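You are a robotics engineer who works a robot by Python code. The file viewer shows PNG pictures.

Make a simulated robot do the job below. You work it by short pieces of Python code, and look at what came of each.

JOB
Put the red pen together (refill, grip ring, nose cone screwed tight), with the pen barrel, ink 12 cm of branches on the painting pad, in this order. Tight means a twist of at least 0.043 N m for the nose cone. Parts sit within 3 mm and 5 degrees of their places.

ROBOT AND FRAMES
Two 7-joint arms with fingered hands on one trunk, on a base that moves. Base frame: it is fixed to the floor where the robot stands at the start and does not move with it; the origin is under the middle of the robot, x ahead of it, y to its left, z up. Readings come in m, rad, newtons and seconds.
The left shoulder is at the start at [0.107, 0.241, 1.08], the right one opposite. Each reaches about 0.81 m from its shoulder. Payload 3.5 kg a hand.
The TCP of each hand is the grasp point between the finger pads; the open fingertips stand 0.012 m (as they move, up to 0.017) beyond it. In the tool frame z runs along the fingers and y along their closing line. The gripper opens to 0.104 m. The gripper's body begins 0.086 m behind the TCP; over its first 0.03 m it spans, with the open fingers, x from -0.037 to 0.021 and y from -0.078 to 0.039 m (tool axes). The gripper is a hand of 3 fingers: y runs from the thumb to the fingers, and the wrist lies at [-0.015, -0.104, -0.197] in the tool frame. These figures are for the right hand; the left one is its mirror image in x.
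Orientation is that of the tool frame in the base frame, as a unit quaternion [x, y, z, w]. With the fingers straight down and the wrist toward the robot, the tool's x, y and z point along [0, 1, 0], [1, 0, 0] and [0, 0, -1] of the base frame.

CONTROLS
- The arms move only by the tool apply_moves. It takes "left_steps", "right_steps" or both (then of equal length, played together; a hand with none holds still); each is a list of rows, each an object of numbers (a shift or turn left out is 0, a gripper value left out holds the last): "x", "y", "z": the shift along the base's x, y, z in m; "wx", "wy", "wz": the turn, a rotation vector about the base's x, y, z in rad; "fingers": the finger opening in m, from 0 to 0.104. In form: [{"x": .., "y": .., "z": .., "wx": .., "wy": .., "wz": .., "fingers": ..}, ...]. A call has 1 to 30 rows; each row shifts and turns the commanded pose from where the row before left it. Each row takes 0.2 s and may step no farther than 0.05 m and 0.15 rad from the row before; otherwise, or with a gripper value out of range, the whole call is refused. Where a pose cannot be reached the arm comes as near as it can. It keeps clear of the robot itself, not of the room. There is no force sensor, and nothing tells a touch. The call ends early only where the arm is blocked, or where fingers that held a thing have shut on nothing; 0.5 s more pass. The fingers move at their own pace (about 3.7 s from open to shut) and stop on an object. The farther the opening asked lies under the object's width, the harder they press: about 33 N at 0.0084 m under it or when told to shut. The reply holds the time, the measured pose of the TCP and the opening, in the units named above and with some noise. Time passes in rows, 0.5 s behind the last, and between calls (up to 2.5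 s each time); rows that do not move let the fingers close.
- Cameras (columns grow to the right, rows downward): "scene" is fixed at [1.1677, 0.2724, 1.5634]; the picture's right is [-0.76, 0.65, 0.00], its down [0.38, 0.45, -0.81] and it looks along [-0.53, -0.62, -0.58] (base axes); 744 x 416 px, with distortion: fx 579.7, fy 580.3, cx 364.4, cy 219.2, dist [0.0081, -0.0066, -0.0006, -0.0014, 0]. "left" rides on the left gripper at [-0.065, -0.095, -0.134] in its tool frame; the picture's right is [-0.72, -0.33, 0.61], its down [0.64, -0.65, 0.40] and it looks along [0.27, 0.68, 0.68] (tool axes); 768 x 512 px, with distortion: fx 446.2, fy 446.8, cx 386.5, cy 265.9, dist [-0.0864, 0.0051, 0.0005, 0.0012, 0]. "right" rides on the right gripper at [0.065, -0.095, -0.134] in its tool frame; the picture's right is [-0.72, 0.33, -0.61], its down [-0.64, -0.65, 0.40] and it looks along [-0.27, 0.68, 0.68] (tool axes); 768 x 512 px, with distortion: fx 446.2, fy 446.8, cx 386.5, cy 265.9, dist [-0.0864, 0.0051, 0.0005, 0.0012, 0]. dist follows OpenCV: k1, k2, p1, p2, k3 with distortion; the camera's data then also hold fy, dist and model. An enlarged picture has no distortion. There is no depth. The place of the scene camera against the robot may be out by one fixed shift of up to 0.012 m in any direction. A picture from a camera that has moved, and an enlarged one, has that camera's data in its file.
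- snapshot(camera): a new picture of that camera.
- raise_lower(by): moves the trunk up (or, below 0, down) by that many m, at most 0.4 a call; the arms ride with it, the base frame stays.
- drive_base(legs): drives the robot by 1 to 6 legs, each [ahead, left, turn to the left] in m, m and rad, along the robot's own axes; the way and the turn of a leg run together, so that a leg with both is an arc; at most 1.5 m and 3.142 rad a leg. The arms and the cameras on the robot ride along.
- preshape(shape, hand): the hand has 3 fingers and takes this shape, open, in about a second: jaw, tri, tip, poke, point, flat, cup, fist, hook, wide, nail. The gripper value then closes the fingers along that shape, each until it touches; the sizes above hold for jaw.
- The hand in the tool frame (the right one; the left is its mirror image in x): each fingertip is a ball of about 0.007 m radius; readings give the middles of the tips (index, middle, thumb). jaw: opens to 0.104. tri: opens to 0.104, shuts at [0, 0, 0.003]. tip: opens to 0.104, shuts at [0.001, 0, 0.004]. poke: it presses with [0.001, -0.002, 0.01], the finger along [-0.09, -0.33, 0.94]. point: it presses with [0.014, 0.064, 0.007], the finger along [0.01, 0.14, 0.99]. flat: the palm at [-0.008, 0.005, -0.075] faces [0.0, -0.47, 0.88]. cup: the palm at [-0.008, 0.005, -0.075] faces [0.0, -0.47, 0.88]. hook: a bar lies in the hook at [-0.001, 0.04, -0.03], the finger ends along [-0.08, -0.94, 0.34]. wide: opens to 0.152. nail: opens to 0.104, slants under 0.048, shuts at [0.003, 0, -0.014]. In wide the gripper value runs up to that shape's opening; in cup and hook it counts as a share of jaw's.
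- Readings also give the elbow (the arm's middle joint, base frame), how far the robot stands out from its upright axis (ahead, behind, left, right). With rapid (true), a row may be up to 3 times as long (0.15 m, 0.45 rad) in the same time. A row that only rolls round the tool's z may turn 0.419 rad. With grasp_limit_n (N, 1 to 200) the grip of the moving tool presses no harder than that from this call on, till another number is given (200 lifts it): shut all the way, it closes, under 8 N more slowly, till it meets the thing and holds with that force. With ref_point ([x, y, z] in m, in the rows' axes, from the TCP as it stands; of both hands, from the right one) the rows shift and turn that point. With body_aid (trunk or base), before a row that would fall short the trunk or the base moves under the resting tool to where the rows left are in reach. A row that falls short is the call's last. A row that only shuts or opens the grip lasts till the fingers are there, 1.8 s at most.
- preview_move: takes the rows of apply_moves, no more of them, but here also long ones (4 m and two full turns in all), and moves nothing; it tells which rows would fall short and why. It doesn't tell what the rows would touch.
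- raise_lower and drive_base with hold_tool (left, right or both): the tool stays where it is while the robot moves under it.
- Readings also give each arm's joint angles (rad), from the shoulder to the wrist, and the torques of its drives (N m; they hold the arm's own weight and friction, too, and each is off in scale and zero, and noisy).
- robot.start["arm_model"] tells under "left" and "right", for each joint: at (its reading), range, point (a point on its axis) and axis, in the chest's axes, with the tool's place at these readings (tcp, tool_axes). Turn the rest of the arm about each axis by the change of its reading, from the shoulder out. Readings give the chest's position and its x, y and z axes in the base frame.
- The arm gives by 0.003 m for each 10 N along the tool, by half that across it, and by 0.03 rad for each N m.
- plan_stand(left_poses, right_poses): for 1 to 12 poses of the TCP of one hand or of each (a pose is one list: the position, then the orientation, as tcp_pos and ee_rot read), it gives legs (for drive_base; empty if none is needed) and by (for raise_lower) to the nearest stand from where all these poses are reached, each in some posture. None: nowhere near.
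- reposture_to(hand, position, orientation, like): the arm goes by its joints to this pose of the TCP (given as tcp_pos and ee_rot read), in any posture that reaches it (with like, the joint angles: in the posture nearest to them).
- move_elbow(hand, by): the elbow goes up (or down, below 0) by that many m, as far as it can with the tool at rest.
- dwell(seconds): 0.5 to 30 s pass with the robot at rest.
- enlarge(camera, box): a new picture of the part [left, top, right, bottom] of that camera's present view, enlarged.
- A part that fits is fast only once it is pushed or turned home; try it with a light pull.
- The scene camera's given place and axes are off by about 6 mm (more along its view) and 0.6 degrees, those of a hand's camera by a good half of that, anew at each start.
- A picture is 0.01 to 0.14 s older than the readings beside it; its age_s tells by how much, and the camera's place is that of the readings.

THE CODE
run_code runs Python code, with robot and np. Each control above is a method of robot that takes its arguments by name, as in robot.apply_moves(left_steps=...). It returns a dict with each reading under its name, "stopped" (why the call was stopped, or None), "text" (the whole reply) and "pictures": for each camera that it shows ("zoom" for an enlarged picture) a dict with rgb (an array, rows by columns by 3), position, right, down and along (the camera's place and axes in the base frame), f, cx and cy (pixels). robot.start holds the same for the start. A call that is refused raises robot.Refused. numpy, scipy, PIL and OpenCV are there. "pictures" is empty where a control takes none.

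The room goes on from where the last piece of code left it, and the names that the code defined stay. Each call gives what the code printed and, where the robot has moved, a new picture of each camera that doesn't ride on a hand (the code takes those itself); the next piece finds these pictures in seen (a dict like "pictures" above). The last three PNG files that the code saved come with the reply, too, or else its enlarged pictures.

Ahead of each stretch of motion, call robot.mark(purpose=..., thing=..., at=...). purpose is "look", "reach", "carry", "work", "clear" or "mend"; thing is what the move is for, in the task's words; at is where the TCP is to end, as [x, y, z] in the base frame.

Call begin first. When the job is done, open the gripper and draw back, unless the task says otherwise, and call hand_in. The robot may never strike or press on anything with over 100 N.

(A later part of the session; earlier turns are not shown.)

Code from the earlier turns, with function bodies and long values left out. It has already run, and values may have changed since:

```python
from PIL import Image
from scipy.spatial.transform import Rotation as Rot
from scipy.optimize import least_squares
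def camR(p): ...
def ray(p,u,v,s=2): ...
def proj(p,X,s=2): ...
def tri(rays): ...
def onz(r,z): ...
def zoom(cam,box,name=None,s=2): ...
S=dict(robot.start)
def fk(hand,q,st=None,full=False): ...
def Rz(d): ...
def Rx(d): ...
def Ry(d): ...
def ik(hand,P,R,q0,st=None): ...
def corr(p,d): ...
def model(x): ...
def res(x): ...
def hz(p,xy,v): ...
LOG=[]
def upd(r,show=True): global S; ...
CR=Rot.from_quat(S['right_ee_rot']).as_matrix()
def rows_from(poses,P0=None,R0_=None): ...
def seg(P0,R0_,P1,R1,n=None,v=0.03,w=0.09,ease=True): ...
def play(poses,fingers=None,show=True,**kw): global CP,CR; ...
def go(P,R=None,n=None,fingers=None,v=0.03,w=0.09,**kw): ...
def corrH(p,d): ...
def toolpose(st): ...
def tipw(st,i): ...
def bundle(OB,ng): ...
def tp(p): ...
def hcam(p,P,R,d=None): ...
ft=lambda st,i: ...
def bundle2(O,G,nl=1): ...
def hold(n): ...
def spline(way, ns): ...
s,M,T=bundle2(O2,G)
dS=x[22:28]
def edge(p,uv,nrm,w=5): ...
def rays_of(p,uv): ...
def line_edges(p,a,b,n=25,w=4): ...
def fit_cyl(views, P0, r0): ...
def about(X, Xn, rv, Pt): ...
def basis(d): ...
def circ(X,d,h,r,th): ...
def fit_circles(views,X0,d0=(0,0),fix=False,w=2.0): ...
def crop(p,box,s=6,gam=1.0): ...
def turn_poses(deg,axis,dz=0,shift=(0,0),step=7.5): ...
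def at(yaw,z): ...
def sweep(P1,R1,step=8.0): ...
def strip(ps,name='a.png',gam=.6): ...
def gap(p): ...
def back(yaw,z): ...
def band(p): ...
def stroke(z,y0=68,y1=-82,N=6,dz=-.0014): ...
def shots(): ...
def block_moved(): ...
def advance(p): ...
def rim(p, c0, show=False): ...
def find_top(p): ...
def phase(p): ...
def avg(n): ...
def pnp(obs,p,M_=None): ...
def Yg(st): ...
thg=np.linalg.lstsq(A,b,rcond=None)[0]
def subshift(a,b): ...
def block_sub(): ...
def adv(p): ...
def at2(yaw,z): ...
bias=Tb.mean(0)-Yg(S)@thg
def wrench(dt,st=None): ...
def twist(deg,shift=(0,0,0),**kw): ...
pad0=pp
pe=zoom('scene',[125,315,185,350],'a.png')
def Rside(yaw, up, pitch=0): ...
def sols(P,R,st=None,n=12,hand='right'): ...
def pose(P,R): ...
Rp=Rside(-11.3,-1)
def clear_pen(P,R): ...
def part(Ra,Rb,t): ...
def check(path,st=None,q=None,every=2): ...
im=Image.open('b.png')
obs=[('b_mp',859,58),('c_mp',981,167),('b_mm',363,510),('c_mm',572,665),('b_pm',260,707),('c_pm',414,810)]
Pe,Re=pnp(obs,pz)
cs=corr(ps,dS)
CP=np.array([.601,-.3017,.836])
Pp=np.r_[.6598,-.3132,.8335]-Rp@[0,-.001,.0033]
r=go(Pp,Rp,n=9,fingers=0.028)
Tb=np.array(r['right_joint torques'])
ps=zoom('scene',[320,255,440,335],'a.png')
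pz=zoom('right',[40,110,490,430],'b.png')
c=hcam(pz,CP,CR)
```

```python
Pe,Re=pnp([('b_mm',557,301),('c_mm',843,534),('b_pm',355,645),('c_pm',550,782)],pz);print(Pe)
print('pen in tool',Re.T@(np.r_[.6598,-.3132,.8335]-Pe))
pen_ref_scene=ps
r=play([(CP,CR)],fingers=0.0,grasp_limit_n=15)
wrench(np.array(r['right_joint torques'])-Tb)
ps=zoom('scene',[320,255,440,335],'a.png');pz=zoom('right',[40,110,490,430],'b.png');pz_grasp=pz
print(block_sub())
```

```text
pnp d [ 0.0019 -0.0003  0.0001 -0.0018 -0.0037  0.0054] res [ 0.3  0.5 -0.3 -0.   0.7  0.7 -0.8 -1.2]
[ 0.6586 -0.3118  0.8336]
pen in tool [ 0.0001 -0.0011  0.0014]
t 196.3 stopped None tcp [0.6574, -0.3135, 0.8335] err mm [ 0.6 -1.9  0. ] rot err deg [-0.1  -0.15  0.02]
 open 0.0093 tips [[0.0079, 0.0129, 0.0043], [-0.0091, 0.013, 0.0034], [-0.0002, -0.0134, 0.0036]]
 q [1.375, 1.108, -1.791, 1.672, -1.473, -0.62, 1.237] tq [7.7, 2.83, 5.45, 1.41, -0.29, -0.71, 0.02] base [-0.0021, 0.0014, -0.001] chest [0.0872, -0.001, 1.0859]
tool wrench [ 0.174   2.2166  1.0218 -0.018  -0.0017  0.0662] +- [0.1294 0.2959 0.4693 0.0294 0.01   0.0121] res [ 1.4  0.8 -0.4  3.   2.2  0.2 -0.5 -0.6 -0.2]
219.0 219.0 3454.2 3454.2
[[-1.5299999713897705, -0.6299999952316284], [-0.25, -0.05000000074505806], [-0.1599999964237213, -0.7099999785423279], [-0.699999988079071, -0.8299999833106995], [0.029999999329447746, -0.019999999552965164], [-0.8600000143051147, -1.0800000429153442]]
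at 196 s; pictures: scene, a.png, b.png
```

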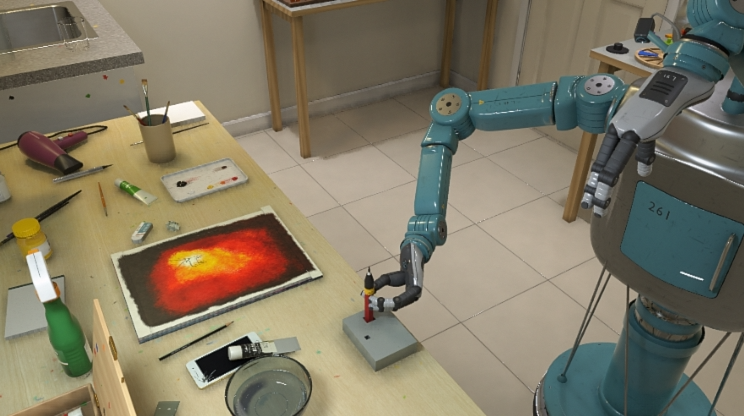

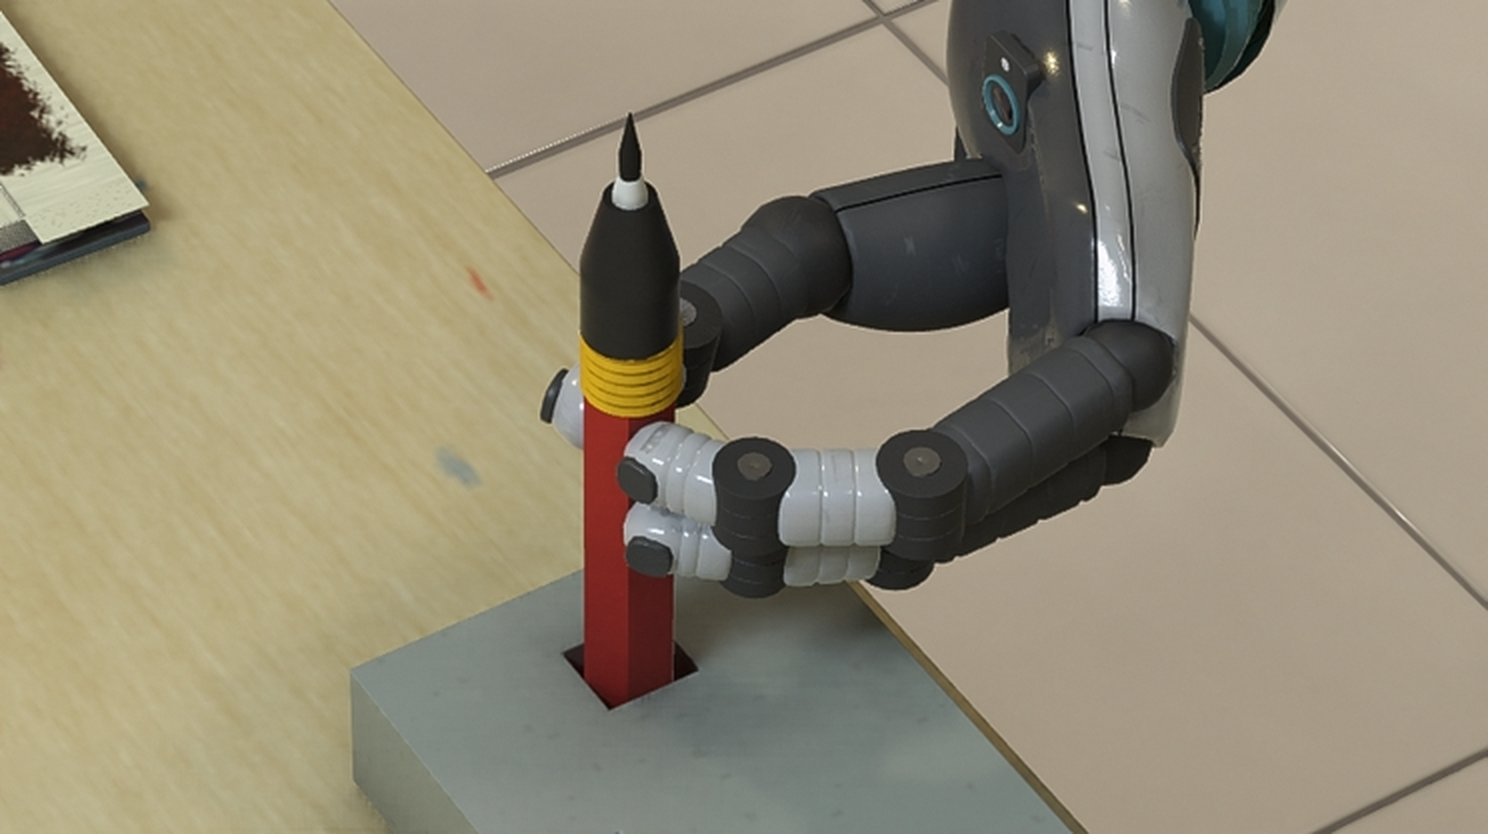

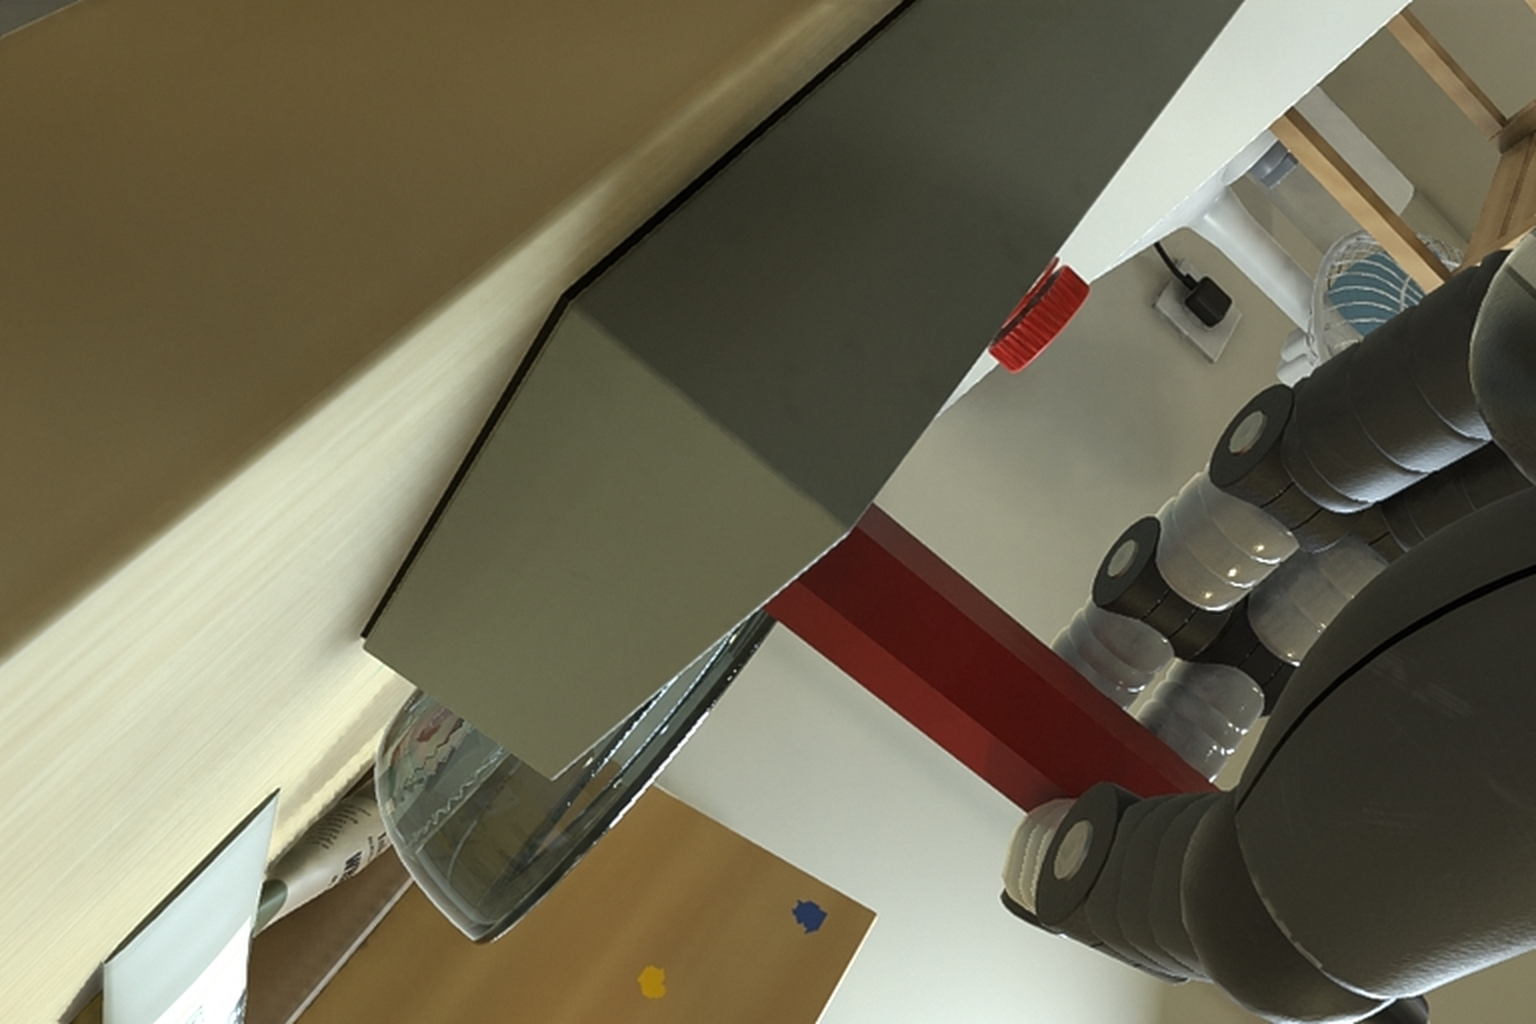

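```python
Pg=CP.copy();Rg=CR.copy()
robot.mark(purpose='carry',thing='pen barrel',at=[0.77,-0.62,0.86])
off=CR@[0,-.0008,-.0003]
r=play([(Pg+off*k+[0,0,z],Rg) for k,z in[(.8,.002),(1,.007),(1,.015),(1,.024),(1,.032),(1,.037)]])
wrench(np.array(r['right_joint torques'])-Tb)
ps=zoom('scene',[315,250,445,335],'a.png');pz=zoom('right',[40,110,490,430],'b.png');pz_out=pz;ps_out=ps;P_out=CP.copy();S_out=dict(S)
print(block_sub())
```

```text
t 198.0 stopped None tcp [0.6574, -0.3137, 0.8719] err mm [ 1.1 -1.4  1.4] rot err deg [ 0.06 -0.17  0.02]
 open 0.0094 tips [[0.0079, 0.0129, 0.0043], [-0.0091, 0.013, 0.0034], [-0.0002, -0.0134, 0.0036]]
 q [1.429, 1.176, -1.744, 1.772, -1.388, -0.531, 1.164] tq [7.33, 4.32, 5.35, 0.85, -0.28, -0.85, 0.05] base [-0.0021, 0.0014, -0.001] chest [0.0873, -0.0009, 1.0859]
tool wrench [-0.3381  0.4146 -0.7272 -0.0375 -0.0028  0.1252] +- [0.1413 0.3271 0.5605 0.0295 0.01   0.0128] res [ 2.5 -0.2 -0.7  5.5  5.2  0.1 -1.3 -1.2 -0.3]
219.0 219.0 3454.2 3454.2
[[-1.4900000095367432, -0.6399999856948853], [-0.05999999865889549, -0.05999999865889549], [-0.20999999344348907, -0.800000011920929], [-0.7200000286102295, -0.8399999737739563], [0.019999999552965164, -0.019999999552965164], [-1.2200000286102295, -0.7799999713897705]]
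at 198 s; pictures: scene, a.png, b.png
```

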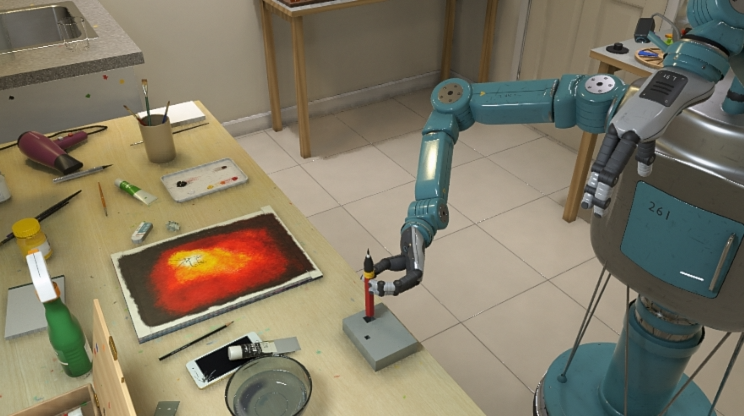

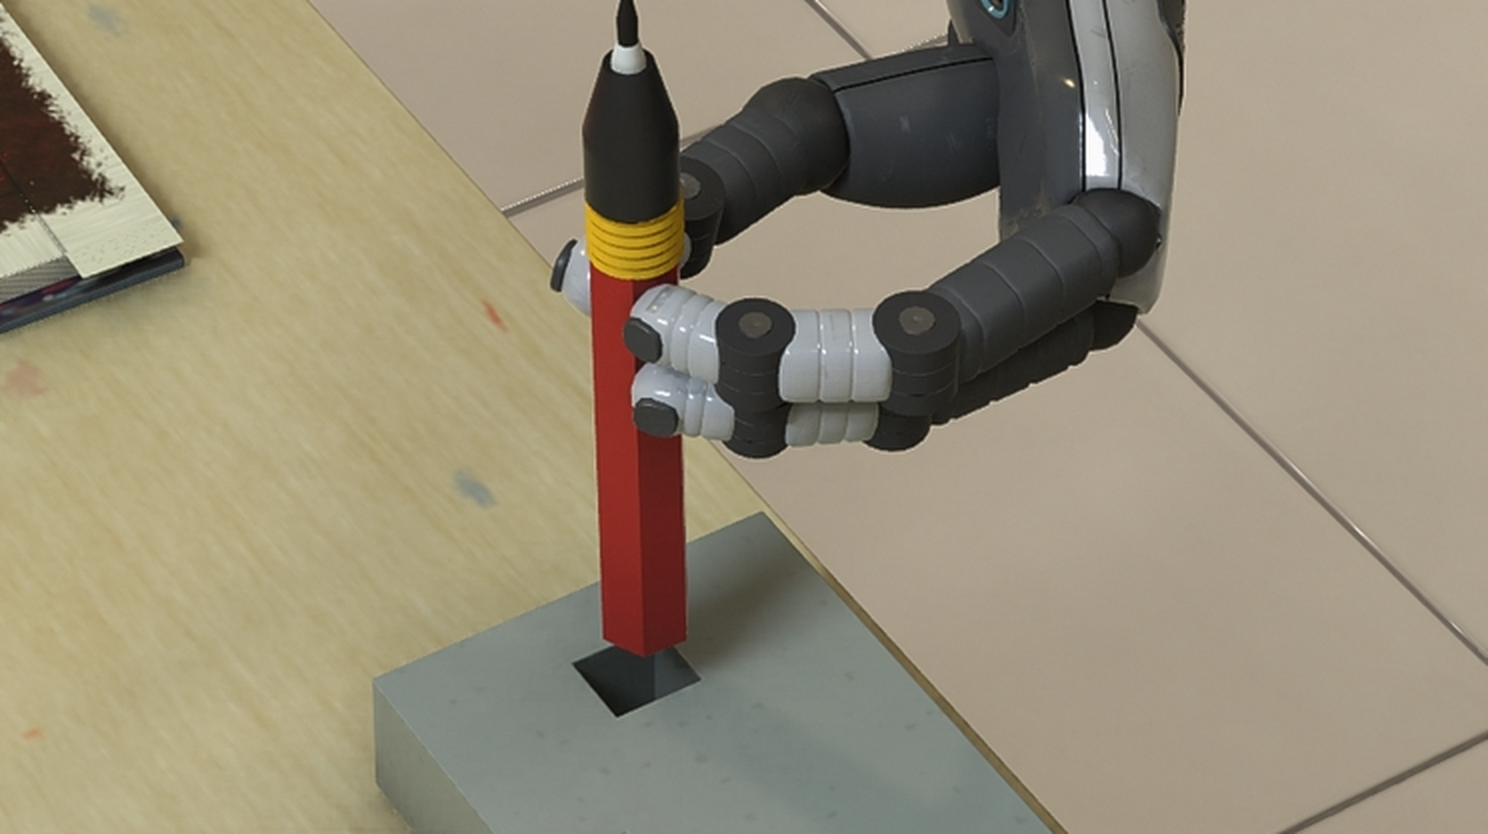

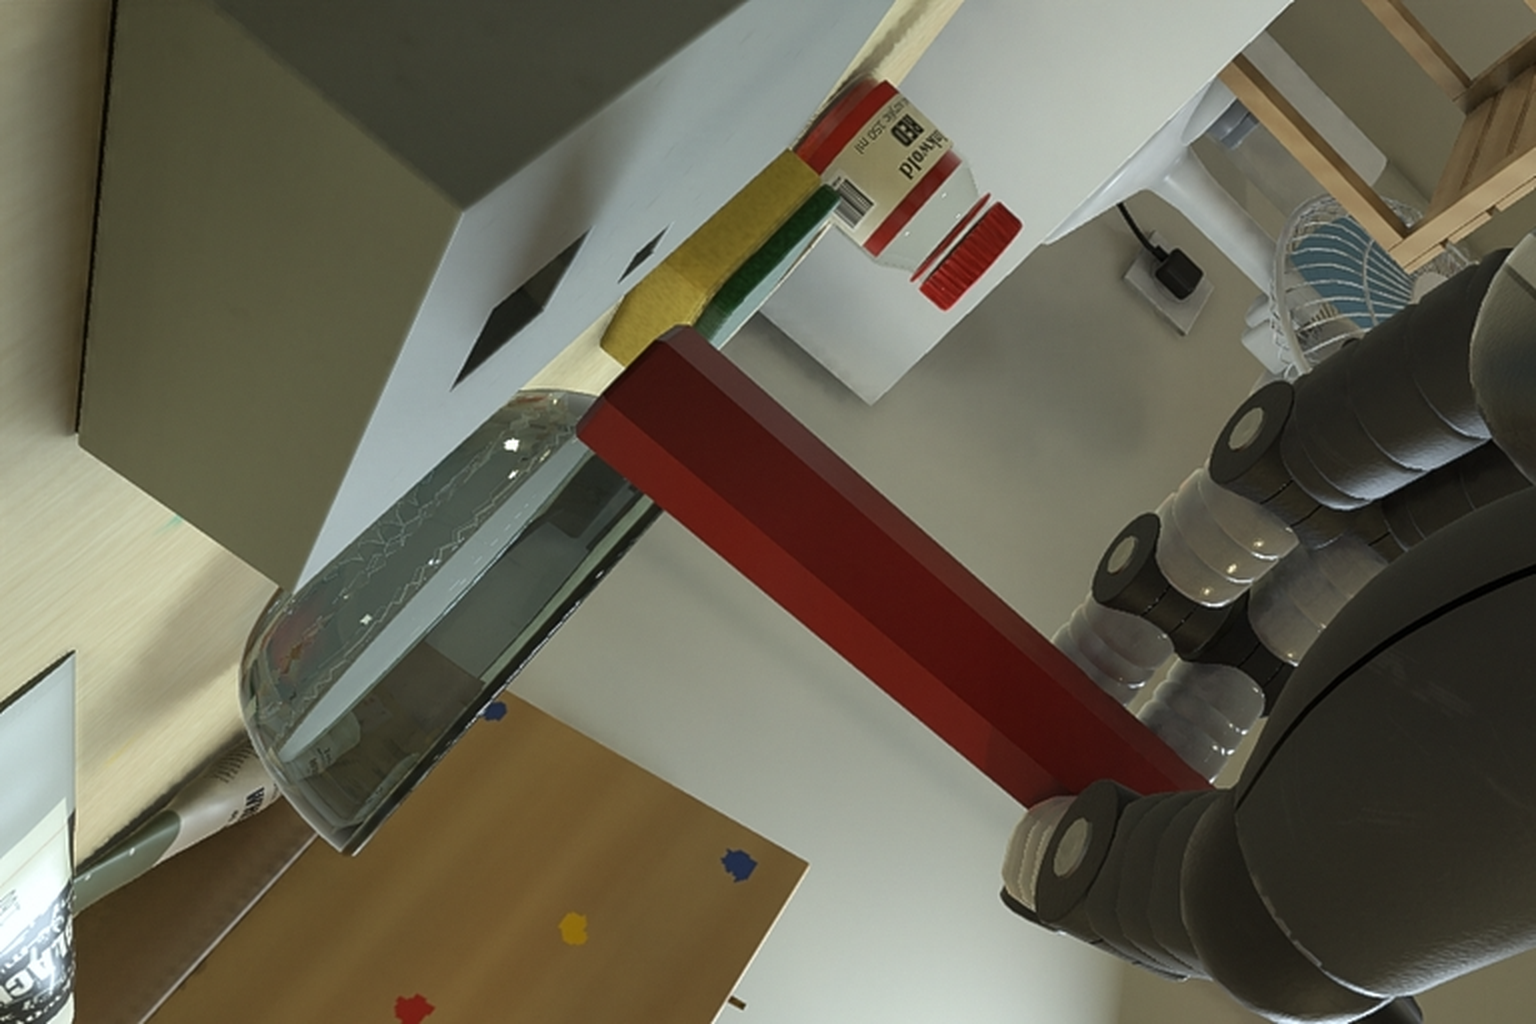

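```python
import io,contextlib
def wq(dt,st=None):
    with contextlib.redirect_stdout(io.StringIO()):return wrench(dt,st)
for l in LOG:
    if l['clock']>146:
        w=wq(np.array(l['right_joint torques'])-Yg(l)@thg-bias,l);print(l['clock'],l['right_shape'],l['right_opening'],l['right_joint torques'][4:],w[[0,1,2,5]].round(3))
Pe,Re=pnp([('c_mm',462,212),('b_pm',76,440),('c_pm',294,594),('s_pm',451,391),('s_mp',589,229),('s_mm',495,307),('s_pp',541,312),('r_pm',618,283),('r_mp',667,226)],pz_out);print(Pe,CP)
```

```text
147.4 tri 0.011 [0.3, 0.39, 0.02] [-0.859  0.3    0.492  0.049]
148.7 tri 0.0073 [0.0, 0.12, -0.09] [-1.052 -1.3    0.71  -0.053]
150.1 tri 0.0074 [-0.5, -0.07, -0.13] [-2.96  -1.591  1.467 -0.001]
150.7 tri 0.0062 [-0.84, -0.08, -0.15] [-4.254 -1.105  2.273  0.035]
151.2 tri 0.0062 [-0.87, -0.08, -0.15] [-4.411 -1.171  2.127  0.042]
151.7 tri 0.0067 [-0.85, -0.07, -0.14] [-4.336 -1.259  1.838  0.049]
152.2 tri 0.0067 [-0.87, -0.04, -0.16] [-4.348 -1.043  1.995  0.023]
152.7 tri 0.0067 [-0.86, -0.07, -0.15] [-4.42  -1.24   1.915  0.041]
153.2 tri 0.0067 [-0.88, -0.05, -0.14] [-4.484 -1.219  1.728  0.054]
153.7 tri 0.0067 [-0.85, -0.04, -0.13] [-4.237 -1.193  1.722  0.054]
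154.2 tri 0.0067 [-0.86, -0.05, -0.15] [-4.278 -1.151  1.89   0.032]
154.7 tri 0.0067 [-0.87, -0.04, -0.13] [-4.306 -1.126  1.833  0.058]
155.2 tri 0.0067 [-0.86, -0.06, -0.16] [-4.285 -1.202  1.902  0.021]
156.6 tri 0.0252 [0.06, 0.49, 0.01] [-0.011  0.268 -0.172 -0.009]
157.1 tri 0.0248 [0.04, 0.49, 0.02] [-0.064  0.467  0.223  0.007]
157.6 tri 0.0248 [0.04, 0.49, 0.01] [-0.039  0.583  0.483 -0.006]
158.1 tri 0.0248 [0.03, 0.49, 0.01] [-0.09   0.448  0.232 -0.004]
159.7 tri 0.0093 [0.03, 0.48, 0.0] [-0.169  0.249 -0.006 -0.013]
160.2 tri 0.0094 [0.05, 0.48, 0.05] [-0.071  0.108 -0.321  0.044]
160.7 tri 0.0094 [0.05, 0.5, 0.0] [-0.074  0.297 -0.148 -0.02 ]
161.8 tri 0.0091 [-0.45, 0.2, -0.04] [-1.329 -0.208 -0.112 -0.003]
162.3 tri 0.009 [-0.3, 0.23, -0.02] [-0.722 -0.613 -0.291 -0.003]
162.8 tri 0.0088 [-0.33, 0.22, 0.01] [-0.833 -0.389 -0.094  0.039]
163.9 tri 0.0034 [-0.35, -0.24, -0.04] [-1.511 -2.13  -0.397  0.031]
164.4 tri 0.0017 [-0.1, -0.28, -0.13] [-1.46  -2.843  0.228 -0.066]
164.9 tri 0.0 [0.03, -0.24, -0.12] [-1.053 -3.119  0.541 -0.065]
167.3 tri 0.0 [-0.53, 0.31, 0.05] [0.327 0.517 0.479 0.029]
170.0 tri 0.0 [-0.26, 0.52, -0.04] [ 0.155  0.659  0.369 -0.076]
170.9 tip 0.1014 [-0.29, 0.43, 0.01] [ 0.023  0.219  0.087 -0.002]
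173.4 tip 0.0249 [-0.3, 0.49, 0.03] [0.296 0.631 0.516 0.007]
174.5 tip 0.0249 [-0.37, 0.49, 0.06] [0.161 1.213 0.861 0.047]
175.0 tip 0.0249 [-0.25, 0.38, 0.02] [ 0.023 -0.223 -0.193  0.013]
175.5 tip 0.0249 [-0.29, 0.4, 0.02] [-0.023  0.11   0.034  0.012]
176.0 tip 0.0249 [-0.27, 0.41, -0.01] [-0.     0.121  0.159 -0.025]
177.3 tip 0.0108 [-0.28, 0.31, -0.02] [-0.335 -0.584 -0.448 -0.018]
177.9 tip 0.0101 [-0.29, 0.36, 0.0] [-0.125  0.242  0.636 -0.003]
178.4 tip 0.0101 [-0.25, 0.36, -0.01] [-0.039  0.004  0.502 -0.018]
179.2 tip 0.01 [-0.66, 0.09, 0.02] [-1.265  0.491 -0.086  0.064]
179.7 tip 0.0119 [-0.85, 0.14, -0.03] [-1.63   1.41  -0.165  0.002]
180.5 tip 0.0105 [-1.11, -0.36, 0.02] [-3.027  1.702 -0.341  0.124]
181.0 tip 0.0099 [-0.89, -0.23, -0.03] [-2.428  0.967 -0.191  0.046]
181.9 tip 0.0098 [-0.73, -0.2, -0.05] [-1.836  0.518 -0.207  0.001]
182.5 tip 0.0098 [-0.61, -0.15, 0.03] [-1.326 -0.076 -0.127  0.086]
183.0 tip 0.0098 [-0.64, -0.18, 0.06] [-1.379  0.034 -0.23   0.124]
184.8 tip 0.0286 [-0.59, 0.21, 0.0] [ 0.085  0.181  0.208 -0.016]
185.3 tip 0.0286 [-0.6, 0.23, 0.01] [ 0.179  0.22   0.15  -0.009]
185.8 tip 0.0286 [-0.59, 0.22, 0.0] [ 0.105  0.022 -0.021 -0.018]
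191.4 tip 0.0286 [-0.27, -0.72, 0.03] [0.376 0.373 0.357 0.055]
192.3 tri 0.0939 [-0.29, -0.7, 0.0] [0.268 0.346 0.016 0.019]
194.8 tri 0.026 [-0.08, -0.79, -0.06] [ 0.243 -0.029  0.499 -0.04 ]
196.3 tri 0.0093 [-0.29, -0.71, 0.02] [0.402 2.193 1.456 0.027]
198.0 tri 0.0094 [-0.28, -0.85, 0.05] [-0.194 -0.011 -0.889  0.09 ]
pnp d [ 0.0003 -0.0012  0.0022 -0.0006 -0.0034  0.0098] res [ 0.8  0.2  1.6  1.2 -0.2 -1.8 -2.4  0.6  1.9 -1.5 -3.9  3.1  2.1 -1.8 -3.5  2.9  4.  -3.4]
[ 0.6566 -0.3135  0.8727] [ 0.6563 -0.3123  0.8705]
at 198 s; pictures: none, as the robot has not moved
```

```python
DR=np.array([.08,-.16,0]);nib=np.array([-.0795,0,.003])
Rw=Rside(8,1,10)
Phov=np.array([.742,-.650,.815])-Rw@nib
Rmid=Rz(-2)@Ry(35)@np.c_[[0,1,0],[0,0,1],[1,0,0]]
from scipy.spatial.transform import RotationSpline
def flip_path(P0,Ra,Pm,Rm,P1,Rb,n,lead=None):
    rs=RotationSpline([0,.5,1],Rot.from_matrix([Ra,Rm,Rb]))
    w=np.ones(n);w[:4]=[.1,.35,.65,.9];w[-4:]=[.9,.65,.35,.1];ts=np.cumsum(w)/w.sum();ts[-1]=1
    u=np.arange(1,n+1)/n;w2=np.ones(n);w2[:2]=[.4,.8];w2[-3:]=[.8,.5,.2];u=np.cumsum(w2)/w2.sum()
    B=lambda t:(1-t)**3*P0+3*t*(1-t)**2*Pm[0]+3*t*t*(1-t)*Pm[1]+t**3*P1
    return [(B(a),rs(t).as_matrix()) for a,t in zip(u,ts)]
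fp=flip_path(CP,CR,[CP+[0,-.01,.09],Phov-DR+[0,.06,.04]],Rmid,Phov-DR,Rw,28)
q=check(fp)
print(robot.preview_move(right_steps=rows_from(fp))['text'])
S2=dict(S);S2['chest position']=(np.array(S['chest position'])+DR).tolist()
print('write')
wp=seg(Phov,Rw,np.array([.742,-.65,.7645])-Rw@nib,Rw,2)+[(np.array([x,y,.7645])-Rw@nib,Rw) for x,y in[(.78,-.65),(.812,-.657),(.787,-.682),(.8,-.632)]]
q=check(wp,S2,q,1)
bp=flip_path(wp[-1][0],Rw,[wp[-1][0]+[-.02,.02,.12],P_out+[0,-.02,.1]],Rmid,P_out,Rg,28)+seg(P_out,Rg,Pg,Rg,2)+seg(Pg,Rg,Pg-Rg@[0,0,.07],Rg,4)
q=check(bp,S2,q)
```

```text
max step 0.009243994524975445 0.13762467618778212
1 [ 0.656 -0.314  0.882] [ 1.44  1.19 -1.73  1.8  -1.33 -0.53  1.17] 0.0 [ 0.23 -0.51  1.03] (5, 0, 75, 10)
3 [ 0.657 -0.32   0.899] [ 1.44  1.21 -1.69  1.84 -1.21 -0.56  1.26] 0.0 [ 0.23 -0.51  1.03] (4, 0, 89, 10)
5 [ 0.658 -0.329  0.912] [ 1.45  1.23 -1.65  1.88 -1.05 -0.6   1.38] 0.0 [ 0.22 -0.52  1.03] (2, 0, 106, 10)
7 [ 0.659 -0.34   0.921] [ 1.45  1.25 -1.61  1.9  -0.9  -0.63  1.51] 0.0 [ 0.22 -0.52  1.04] (16, 0, 124, 10)
9 [ 0.661 -0.353  0.927] [ 1.45  1.27 -1.57  1.91 -0.76 -0.66  1.66] 0.0 [ 0.22 -0.52  1.04] (34, 0, 142, 10)
11 [ 0.663 -0.368  0.93 ] [ 1.43  1.28 -1.53  1.9  -0.66 -0.68  1.83] 0.0 [ 0.21 -0.52  1.04] (50, 4, 149, 5)
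13 [ 0.665 -0.385  0.931] [ 1.4   1.29 -1.49  1.88 -0.6  -0.71  2.04] 0.0 [ 0.21 -0.52  1.04] (60, 4, 150, 5)
15 [ 0.667 -0.402  0.929] [ 1.36  1.29 -1.46  1.86 -0.57 -0.76  2.26] 0.0 [ 0.21 -0.52  1.04] (70, 5, 149, 5)
17 [ 0.669 -0.419  0.925] [ 1.31  1.28 -1.42  1.82 -0.55 -0.82  2.5 ] 0.0 [ 0.21 -0.52  1.03] (79, 5, 146, 5)
19 [ 0.67  -0.436  0.92 ] [ 1.26  1.27 -1.39  1.79 -0.52 -0.88  2.72] 0.0 [ 0.21 -0.52  1.02] (89, 5, 144, 5)
21 [ 0.671 -0.453  0.913] [ 1.21  1.24 -1.35  1.76 -0.47 -0.94  2.93] 0.0 [ 0.21 -0.52  1.02] (100, 5, 141, 5)
23 [ 0.672 -0.47   0.905] [ 0.93  1.18 -0.99  1.72 -0.41 -0.94  3.  ] 0.0 [ 0.21 -0.51  0.98] (112, 5, 138, 5)
25 [ 0.673 -0.483  0.897] [ 0.73  1.08 -0.69  1.7  -0.36 -0.92  3.  ] 0.0 [ 0.2  -0.5   0.95] (124, 5, 125, 8)
27 [ 0.673 -0.488  0.894] [ 0.69  1.05 -0.62  1.68 -0.35 -0.91  3.  ] 0.0 [ 0.2  -0.5   0.94] (128, 5, 120, 8)
every row is in reach
right fingertips at the last pose, as now bent (base frame): [[0.681, -0.501, 0.901], [0.678, -0.502, 0.884], [0.675, -0.476, 0.893]]
write
max step 0.051662365412358004 0.0
0 [ 0.753 -0.648  0.869] [ 0.61  0.98 -0.55  1.63 -0.43 -0.86  3.  ] 0.0 [ 0.27 -0.64  0.92] (221, 10, 86, 11)
1 [ 0.753 -0.648  0.843] [ 0.56  0.9  -0.48  1.57 -0.51 -0.8   3.  ] 0.0 [ 0.27 -0.63  0.9 ] (217, 10, 61, 11)
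2 [ 0.791 -0.648  0.843] [ 0.7   0.8  -0.52  1.39 -0.52 -0.73  2.96] 0.0 [ 0.31 -0.61  0.9 ] (212, 11, 61, 11)
3 [ 0.823 -0.655  0.843] [ 0.83  0.73 -0.55  1.2  -0.55 -0.64  2.95] 0.0 [ 0.34 -0.59  0.9 ] (211, 11, 61, 11)
4 [ 0.798 -0.68   0.843] [ 0.74  0.82 -0.51  1.28 -0.52 -0.62  2.98] 0.0 [ 0.31 -0.61  0.9 ] (241, 11, 61, 11)
5 [ 0.811 -0.63   0.843] [ 0.77  0.73 -0.55  1.32 -0.54 -0.73  2.93] 0.0 [ 0.33 -0.59  0.89] (189, 11, 61, 11)
max step 0.024062500000000053 0.13733237755790884
1 [ 0.807 -0.626  0.859] [ 0.77  0.77 -0.56  1.39 -0.51 -0.76  2.87] 0.0 [ 0.32 -0.6   0.9 ] (189, 11, 75, 11)
3 [ 0.798 -0.612  0.883] [ 0.78  0.86 -0.62  1.51 -0.5  -0.79  2.73] 0.0 [ 0.31 -0.62  0.91] (172, 10, 94, 11)
5 [ 0.787 -0.591  0.902] [ 0.79  0.96 -0.69  1.63 -0.5  -0.8   2.55] 0.0 [ 0.3  -0.64  0.93] (151, 10, 112, 11)
7 [ 0.772 -0.564  0.918] [ 0.83  1.04 -0.76  1.75 -0.48 -0.81  2.35] 0.0 [ 0.3  -0.65  0.95] (130, 10, 131, 11)
9 [ 0.757 -0.533  0.929] [ 0.88  1.11 -0.84  1.87 -0.45 -0.82  2.12] 0.0 [ 0.29 -0.66  0.97] (113, 10, 149, 11)
11 [ 0.74  -0.5    0.936] [ 0.94  1.14 -0.92  1.99 -0.43 -0.85  1.87] 0.0 [ 0.29 -0.67  0.98] (103, 10, 156, 5)
13 [ 0.723 -0.465  0.94 ] [ 0.99  1.14 -1.    2.09 -0.43 -0.89  1.62] 0.0 [ 0.3  -0.67  0.98] (101, 10, 154, 10)
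15 [ 0.707 -0.431  0.939] [ 1.03  1.11 -1.08  2.17 -0.47 -0.93  1.37] 0.0 [ 0.31 -0.66  0.98] (107, 6, 139, 10)
17 [ 0.691 -0.398  0.934] [ 1.06  1.07 -1.17  2.22 -0.55 -0.96  1.13] 0.0 [ 0.32 -0.65  0.97] (78, 2, 125, 10)
19 [ 0.678 -0.369  0.926] [ 1.08  1.03 -1.26  2.24 -0.63 -0.97  0.9 ] 0.0 [ 0.32 -0.65  0.97] (39, 1, 110, 10)
21 [ 0.667 -0.344  0.913] [ 1.1   0.99 -1.36  2.24 -0.71 -0.95  0.68] 0.0 [ 0.33 -0.64  0.96] (8, 1, 97, 10)
23 [ 0.66  -0.325  0.897] [ 1.12  0.97 -1.45  2.22 -0.76 -0.91  0.46] 0.0 [ 0.34 -0.63  0.96] (2, 0, 84, 10)
25 [ 0.657 -0.314  0.878] [ 1.14  0.95 -1.53  2.19 -0.79 -0.87  0.3 ] 0.0 [ 0.34 -0.63  0.96] (4, 0, 72, 10)
27 [ 0.656 -0.312  0.87 ] [ 1.15  0.94 -1.55  2.17 -0.8  -0.85  0.26] 0.0 [ 0.34 -0.63  0.96] (5, 4, 68, 10)
29 [ 0.657 -0.312  0.834] [ 1.08  0.9  -1.57  2.07 -0.94 -0.85  0.36] 0.0 [ 0.34 -0.62  0.94] (5, 4, 56, 10)
31 [ 0.622 -0.305  0.834] [ 1.03  0.92 -1.59  2.17 -0.96 -0.93  0.3 ] 0.0 [ 0.33 -0.62  0.93] (25, 4, 70, 5)
33 [ 0.588 -0.298  0.834] [ 0.97  0.92 -1.63  2.26 -1.   -1.01  0.25] 0.0 [ 0.32 -0.62  0.93] (57, 0, 74, 0)
at 198 s; pictures: scene
```

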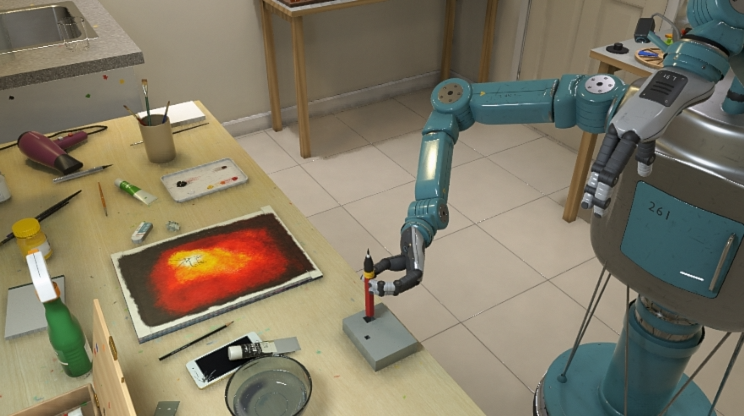

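```python
q0=np.array([.8,1.,-.8,1.55,-.4,-.8,2.8])
for yaw in(0,10,20,30):
  for pit in(8,15):
    for roll in(0,-8):
        R=Rz(yaw)@Ry(pit)@Rx(roll)@Rside(0,1);o=[]
        for x,y in[(.742,-.65),(.812,-.657)]:
            P=np.array([x,y,.7645])-R@nib
            def f(q):
                p,r,pts,_=fk('right',q,S2,full=True);return np.r_[(p-P)*10,Rot.from_matrix(r@R.T).as_rotvec()*2,(pts[3,2]-.95)*5]
            s=least_squares(f,q0);o.append(s.x[4:].round(2))
        print(yaw,pit,roll,o,clear_pen(P,R)[2:])
```

```text
0 8 0 [array([-0.45, -1.13,  3.34]), array([-0.43, -0.96,  3.36])] (54, 11)
0 8 -8 [array([-0.56, -1.18,  3.32]), array([-0.53, -1.01,  3.37])] (39, 11)
0 15 0 [array([-0.31, -1.1 ,  3.12]), array([-0.3 , -0.93,  3.1 ])] (77, 11)
0 15 -8 [array([-0.42, -1.13,  3.11]), array([-0.41, -0.95,  3.12])] (62, 11)
10 8 0 [array([-0.55, -0.87,  3.36]), array([-0.54, -0.73,  3.4 ])] (54, 11)
10 8 -8 [array([-0.68, -0.93,  3.38]), array([-0.68, -0.79,  3.45])] (39, 11)
10 15 0 [array([-0.35, -0.85,  3.09]), array([-0.33, -0.7 ,  3.08])] (77, 11)
10 15 -8 [array([-0.5 , -0.88,  3.12]), array([-0.49, -0.73,  3.15])] (62, 11)
20 8 0 [array([-0.68, -0.59,  3.44]), array([-0.73, -0.47,  3.53])] (54, 11)
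20 8 -8 [array([-0.86, -0.67,  3.51]), array([-0.92, -0.55,  3.64])] (39, 11)
20 15 0 [array([-0.38, -0.57,  3.06]), array([-0.37, -0.43,  3.06])] (77, 11)
20 15 -8 [array([-0.6 , -0.6 ,  3.17]), array([-0.64, -0.47,  3.24])] (62, 11)
30 8 0 [array([-1.01, -0.32,  3.72]), array([-1.37, -0.23,  4.12])] (54, 11)
30 8 -8 [array([-1.24, -0.43,  3.86]), array([-1.49, -0.37,  4.17])] (39, 11)
30 15 0 [array([-0.42, -0.28,  3.05]), array([-0.46, -0.14,  3.08])] (77, 11)
30 15 -8 [array([-0.85, -0.33,  3.37]), array([-1.13, -0.21,  3.68])] (62, 11)
at 198 s; pictures: none, as the robot has not moved
```

```python
Rw=Rside(8,1,16)
Phov=np.array([.812,-.657,.815])-Rw@nib
fp=flip_path(CP,CR,[CP+[0,-.005,.09],Phov-DR+[-.03,.06,.04]],Rmid,Phov-DR,Rw,28)
q=check(fp,every=4)
pv=robot.preview_move(right_steps=rows_from(fp))['text'];print(pv)
if pv.startswith('every row'):
    robot.mark(purpose='carry',thing='pen barrel',at=Phov.tolist())
    r=play(fp)
    ps=zoom('scene',[200,200,460,346],'a.png');pz=zoom('right',[40,110,490,430],'b.png')
    ph1=robot.snapshot(camera='right')['pictures']['right'];S_h1=dict(S);P_h1=CP.copy()
    print(S['right_elbow'],S['stands out'])
```

```text
max step 0.010788773333074113 0.137708199254735
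3 [ 0.659 -0.319  0.899] [ 1.45  1.21 -1.69  1.83 -1.22 -0.56  1.27] 0.0 [ 0.23 -0.51  1.03] (6, 0, 87, 10)
7 [ 0.669 -0.339  0.921] [ 1.45  1.22 -1.61  1.86 -0.92 -0.61  1.53] 0.0 [ 0.23 -0.52  1.03] (21, 0, 117, 10)
11 [ 0.685 -0.369  0.93 ] [ 1.44  1.22 -1.52  1.81 -0.67 -0.64  1.85] 0.0 [ 0.23 -0.51  1.03] (47, 5, 145, 10)
15 [ 0.704 -0.404  0.928] [ 1.37  1.19 -1.42  1.7  -0.53 -0.69  2.22] 0.0 [ 0.23 -0.51  1.03] (67, 5, 148, 5)
19 [ 0.723 -0.441  0.919] [ 1.29  1.11 -1.32  1.57 -0.42 -0.77  2.57] 0.0 [ 0.25 -0.5   1.01] (74, 10, 144, 5)
23 [ 0.741 -0.475  0.903] [ 1.24  1.01 -1.21  1.41 -0.25 -0.83  2.86] 0.0 [ 0.27 -0.48  0.99] (80, 10, 137, 4)
27 [ 0.751 -0.494  0.892] [ 1.23  0.96 -1.15  1.31 -0.14 -0.82  2.97] 0.0 [ 0.27 -0.47  0.98] (96, 10, 129, 8)
every row is in reach
right fingertips at the last pose, as now bent (base frame): [[0.76, -0.507, 0.899], [0.755, -0.508, 0.883], [0.753, -0.482, 0.892]]
t 203.9 stopped None tcp [0.751, -0.4945, 0.8925] err mm [ 0.2 -0.1  0.3] rot err deg [-0.27  0.03 -0.02]
 open 0.0095 tips [[0.008, 0.0118, 0.0052], [-0.0093, 0.0116, 0.0044], [-0.0012, -0.013, 0.0027]]
 q [1.077, 0.901, -0.869, 1.306, -0.169, -0.794, 2.805] tq [8.93, 7.4, 4.93, 2.28, -0.86, 0.17, 0.0] base [-0.0021, 0.0014, -0.001] chest [0.0898, 0.0004, 1.0856]
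[0.2712, -0.4608, 0.9543] [0.771, 0.24, 0.309, 0.552]
at 204 s; pictures: scene, a.png, b.png
```

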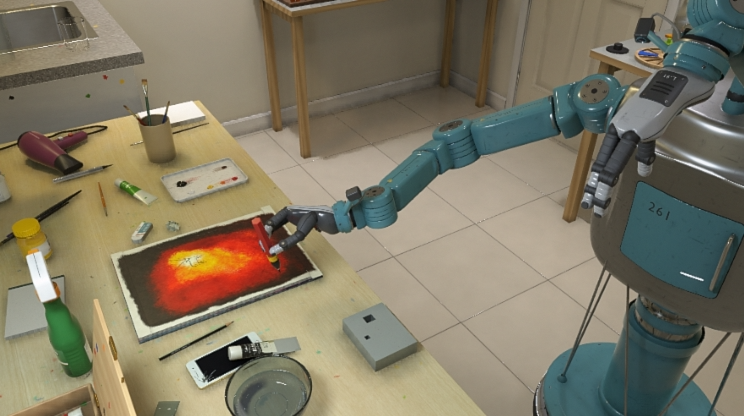

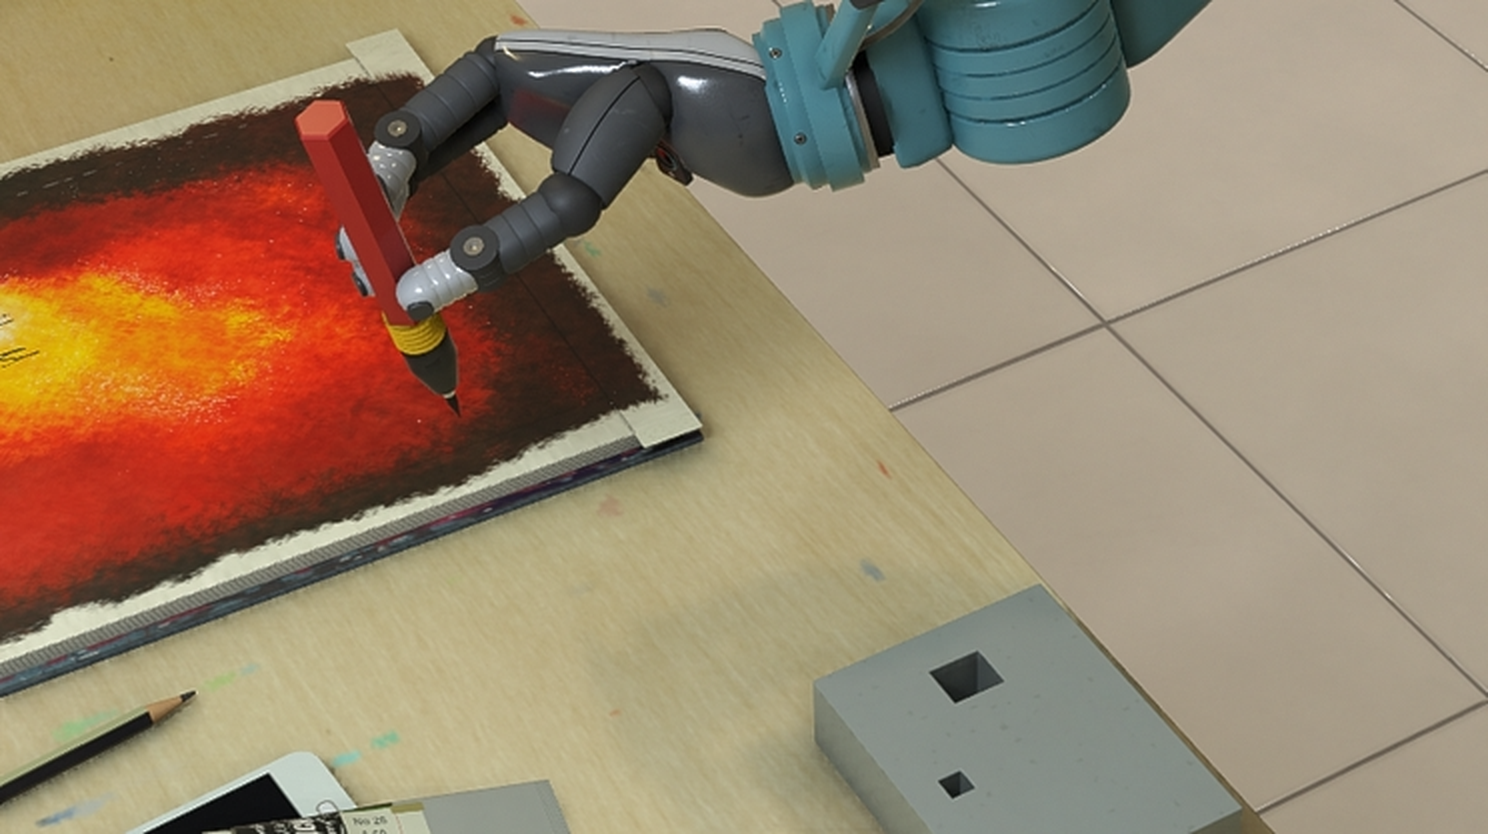

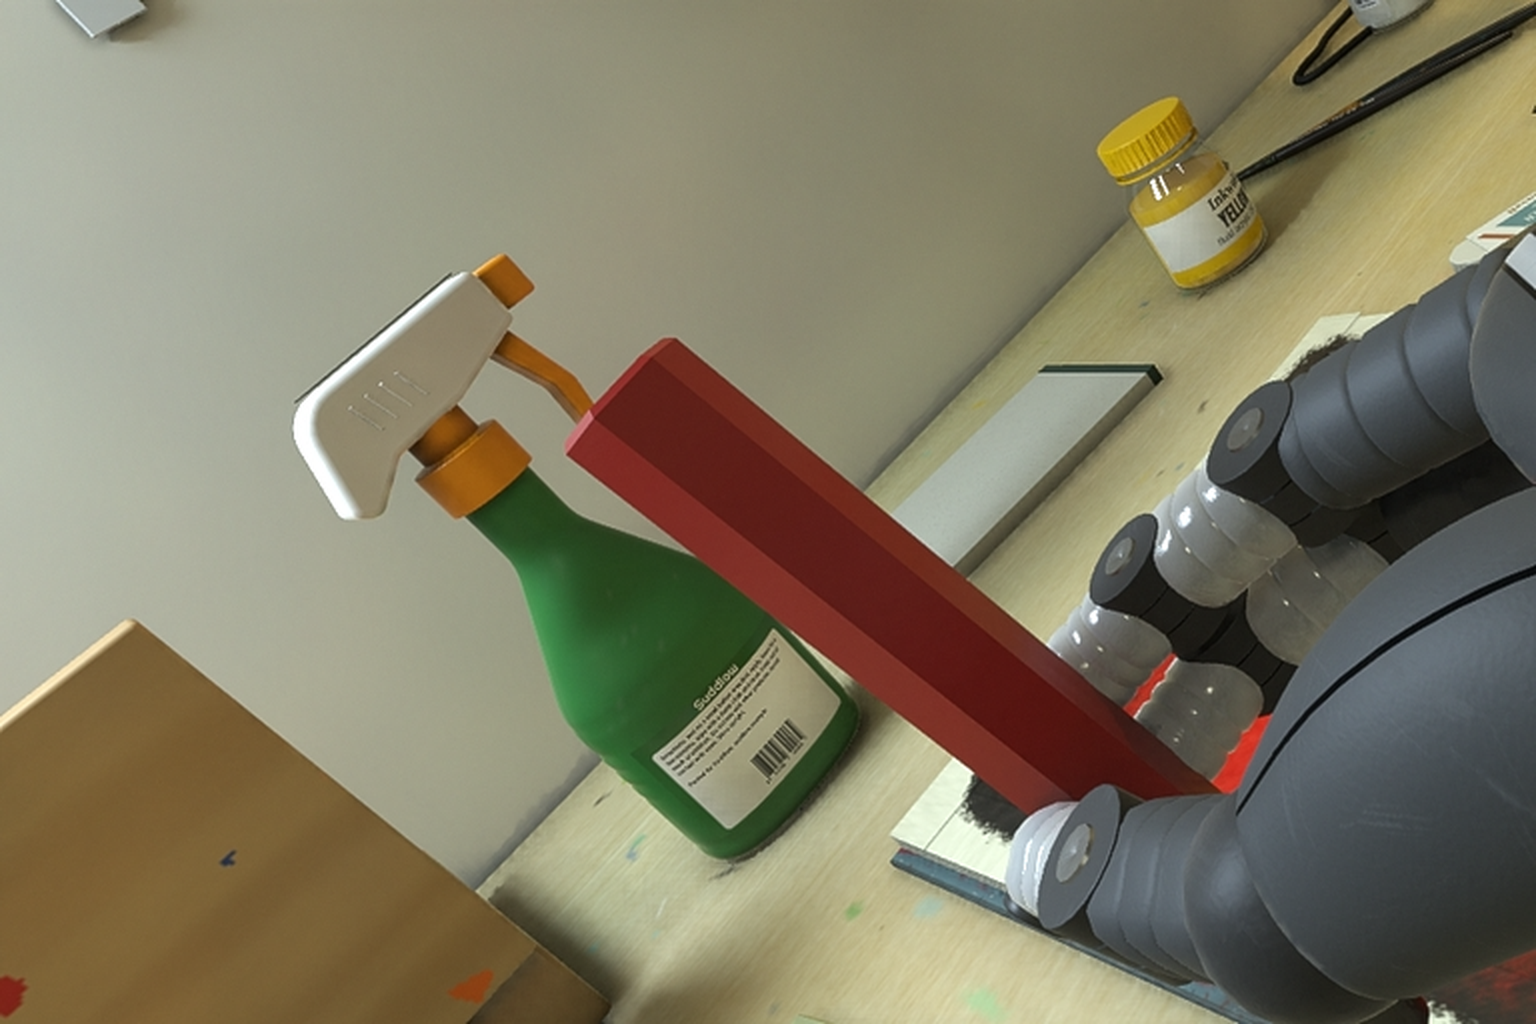

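```python
cs=corr(ps,dS);print('nib pred',proj(cs,CP+CR@nib),'butt pred',proj(cs,CP+CR@[.0775,0,.003]))
print(tri([ray(hcam(pz,CP,CR),890,836),ray(corr(pe,dS),355,552)]))
print(tri([ray(hcam(pz,CP,CR),1322,316),ray(corr(pad0,dS),208,316)]))
r=robot.drive_base(legs=[[float(DR[0]),float(DR[1]),0.0]])
CP=CP+DR
upd(r);print(r['text'][:300])
ps=zoom('scene',[160,190,320,290],'a.png');pz=zoom('right',[40,110,490,430],'b.png')
ph=robot.snapshot(camera='right')['pictures']['right'];Image.fromarray(ph['rgb']).save('c.png')
cs=corr(ps,dS);print('nib pred',proj(cs,CP+CR@nib),'butt pred',proj(cs,CP+CR@[.0775,0,.003]))
```

```text
nib pred [[466.5745 415.9541]] butt pred [[323.8266 119.0746]]
(array([ 1.0072, -0.57  ,  0.7603]), [0.9, 0.9])
(array([ 0.9526, -0.8506,  0.7592]), [1.1, 1.1])
t 205.9 stopped None tcp [0.8312, -0.6567, 0.8926] err mm [ 0.4 -2.3  0.4] rot err deg [-0.27  0.03 -0.02]
 open 0.0096 tips [[0.008, 0.0118, 0.0052], [-0.0093, 0.0116, 0.0044], [-0.0001, -0.0125, 0.0034]]
 q [1.077, 0.901, -0.869, 1.307, -0.166, -0.796, 2.803] tq [9.4, 7.29, 4.95, 2.34, -0.76, 0.08, -0.06] base [0.0732, -0.1632, -0.001] chest [0.1666, -0.1622, 1.0847]
clock: 205.9
left_tcp_pos: [0.6435, -0.13, 1.2049]
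left_ee_rot: [0.707, 0.708, 0.0, -0.001]
left_opening: 0.1035
left_shape: jaw
left_fingertips: [[-0.0051, 0.0572, 0.0024], [0.0114, 0.059, 0.0039], [0.0004, -0.0586, 0.0018]]
left_joint angles: [2.206, 0.052, -0.925, 1.166, 1.038, -2.011, 0.904]
lef
nib pred [[463.0518 507.7738]] butt pred [[199.9784  77.3833]]
at 206 s; pictures: scene, a.png, b.png, c.png
```

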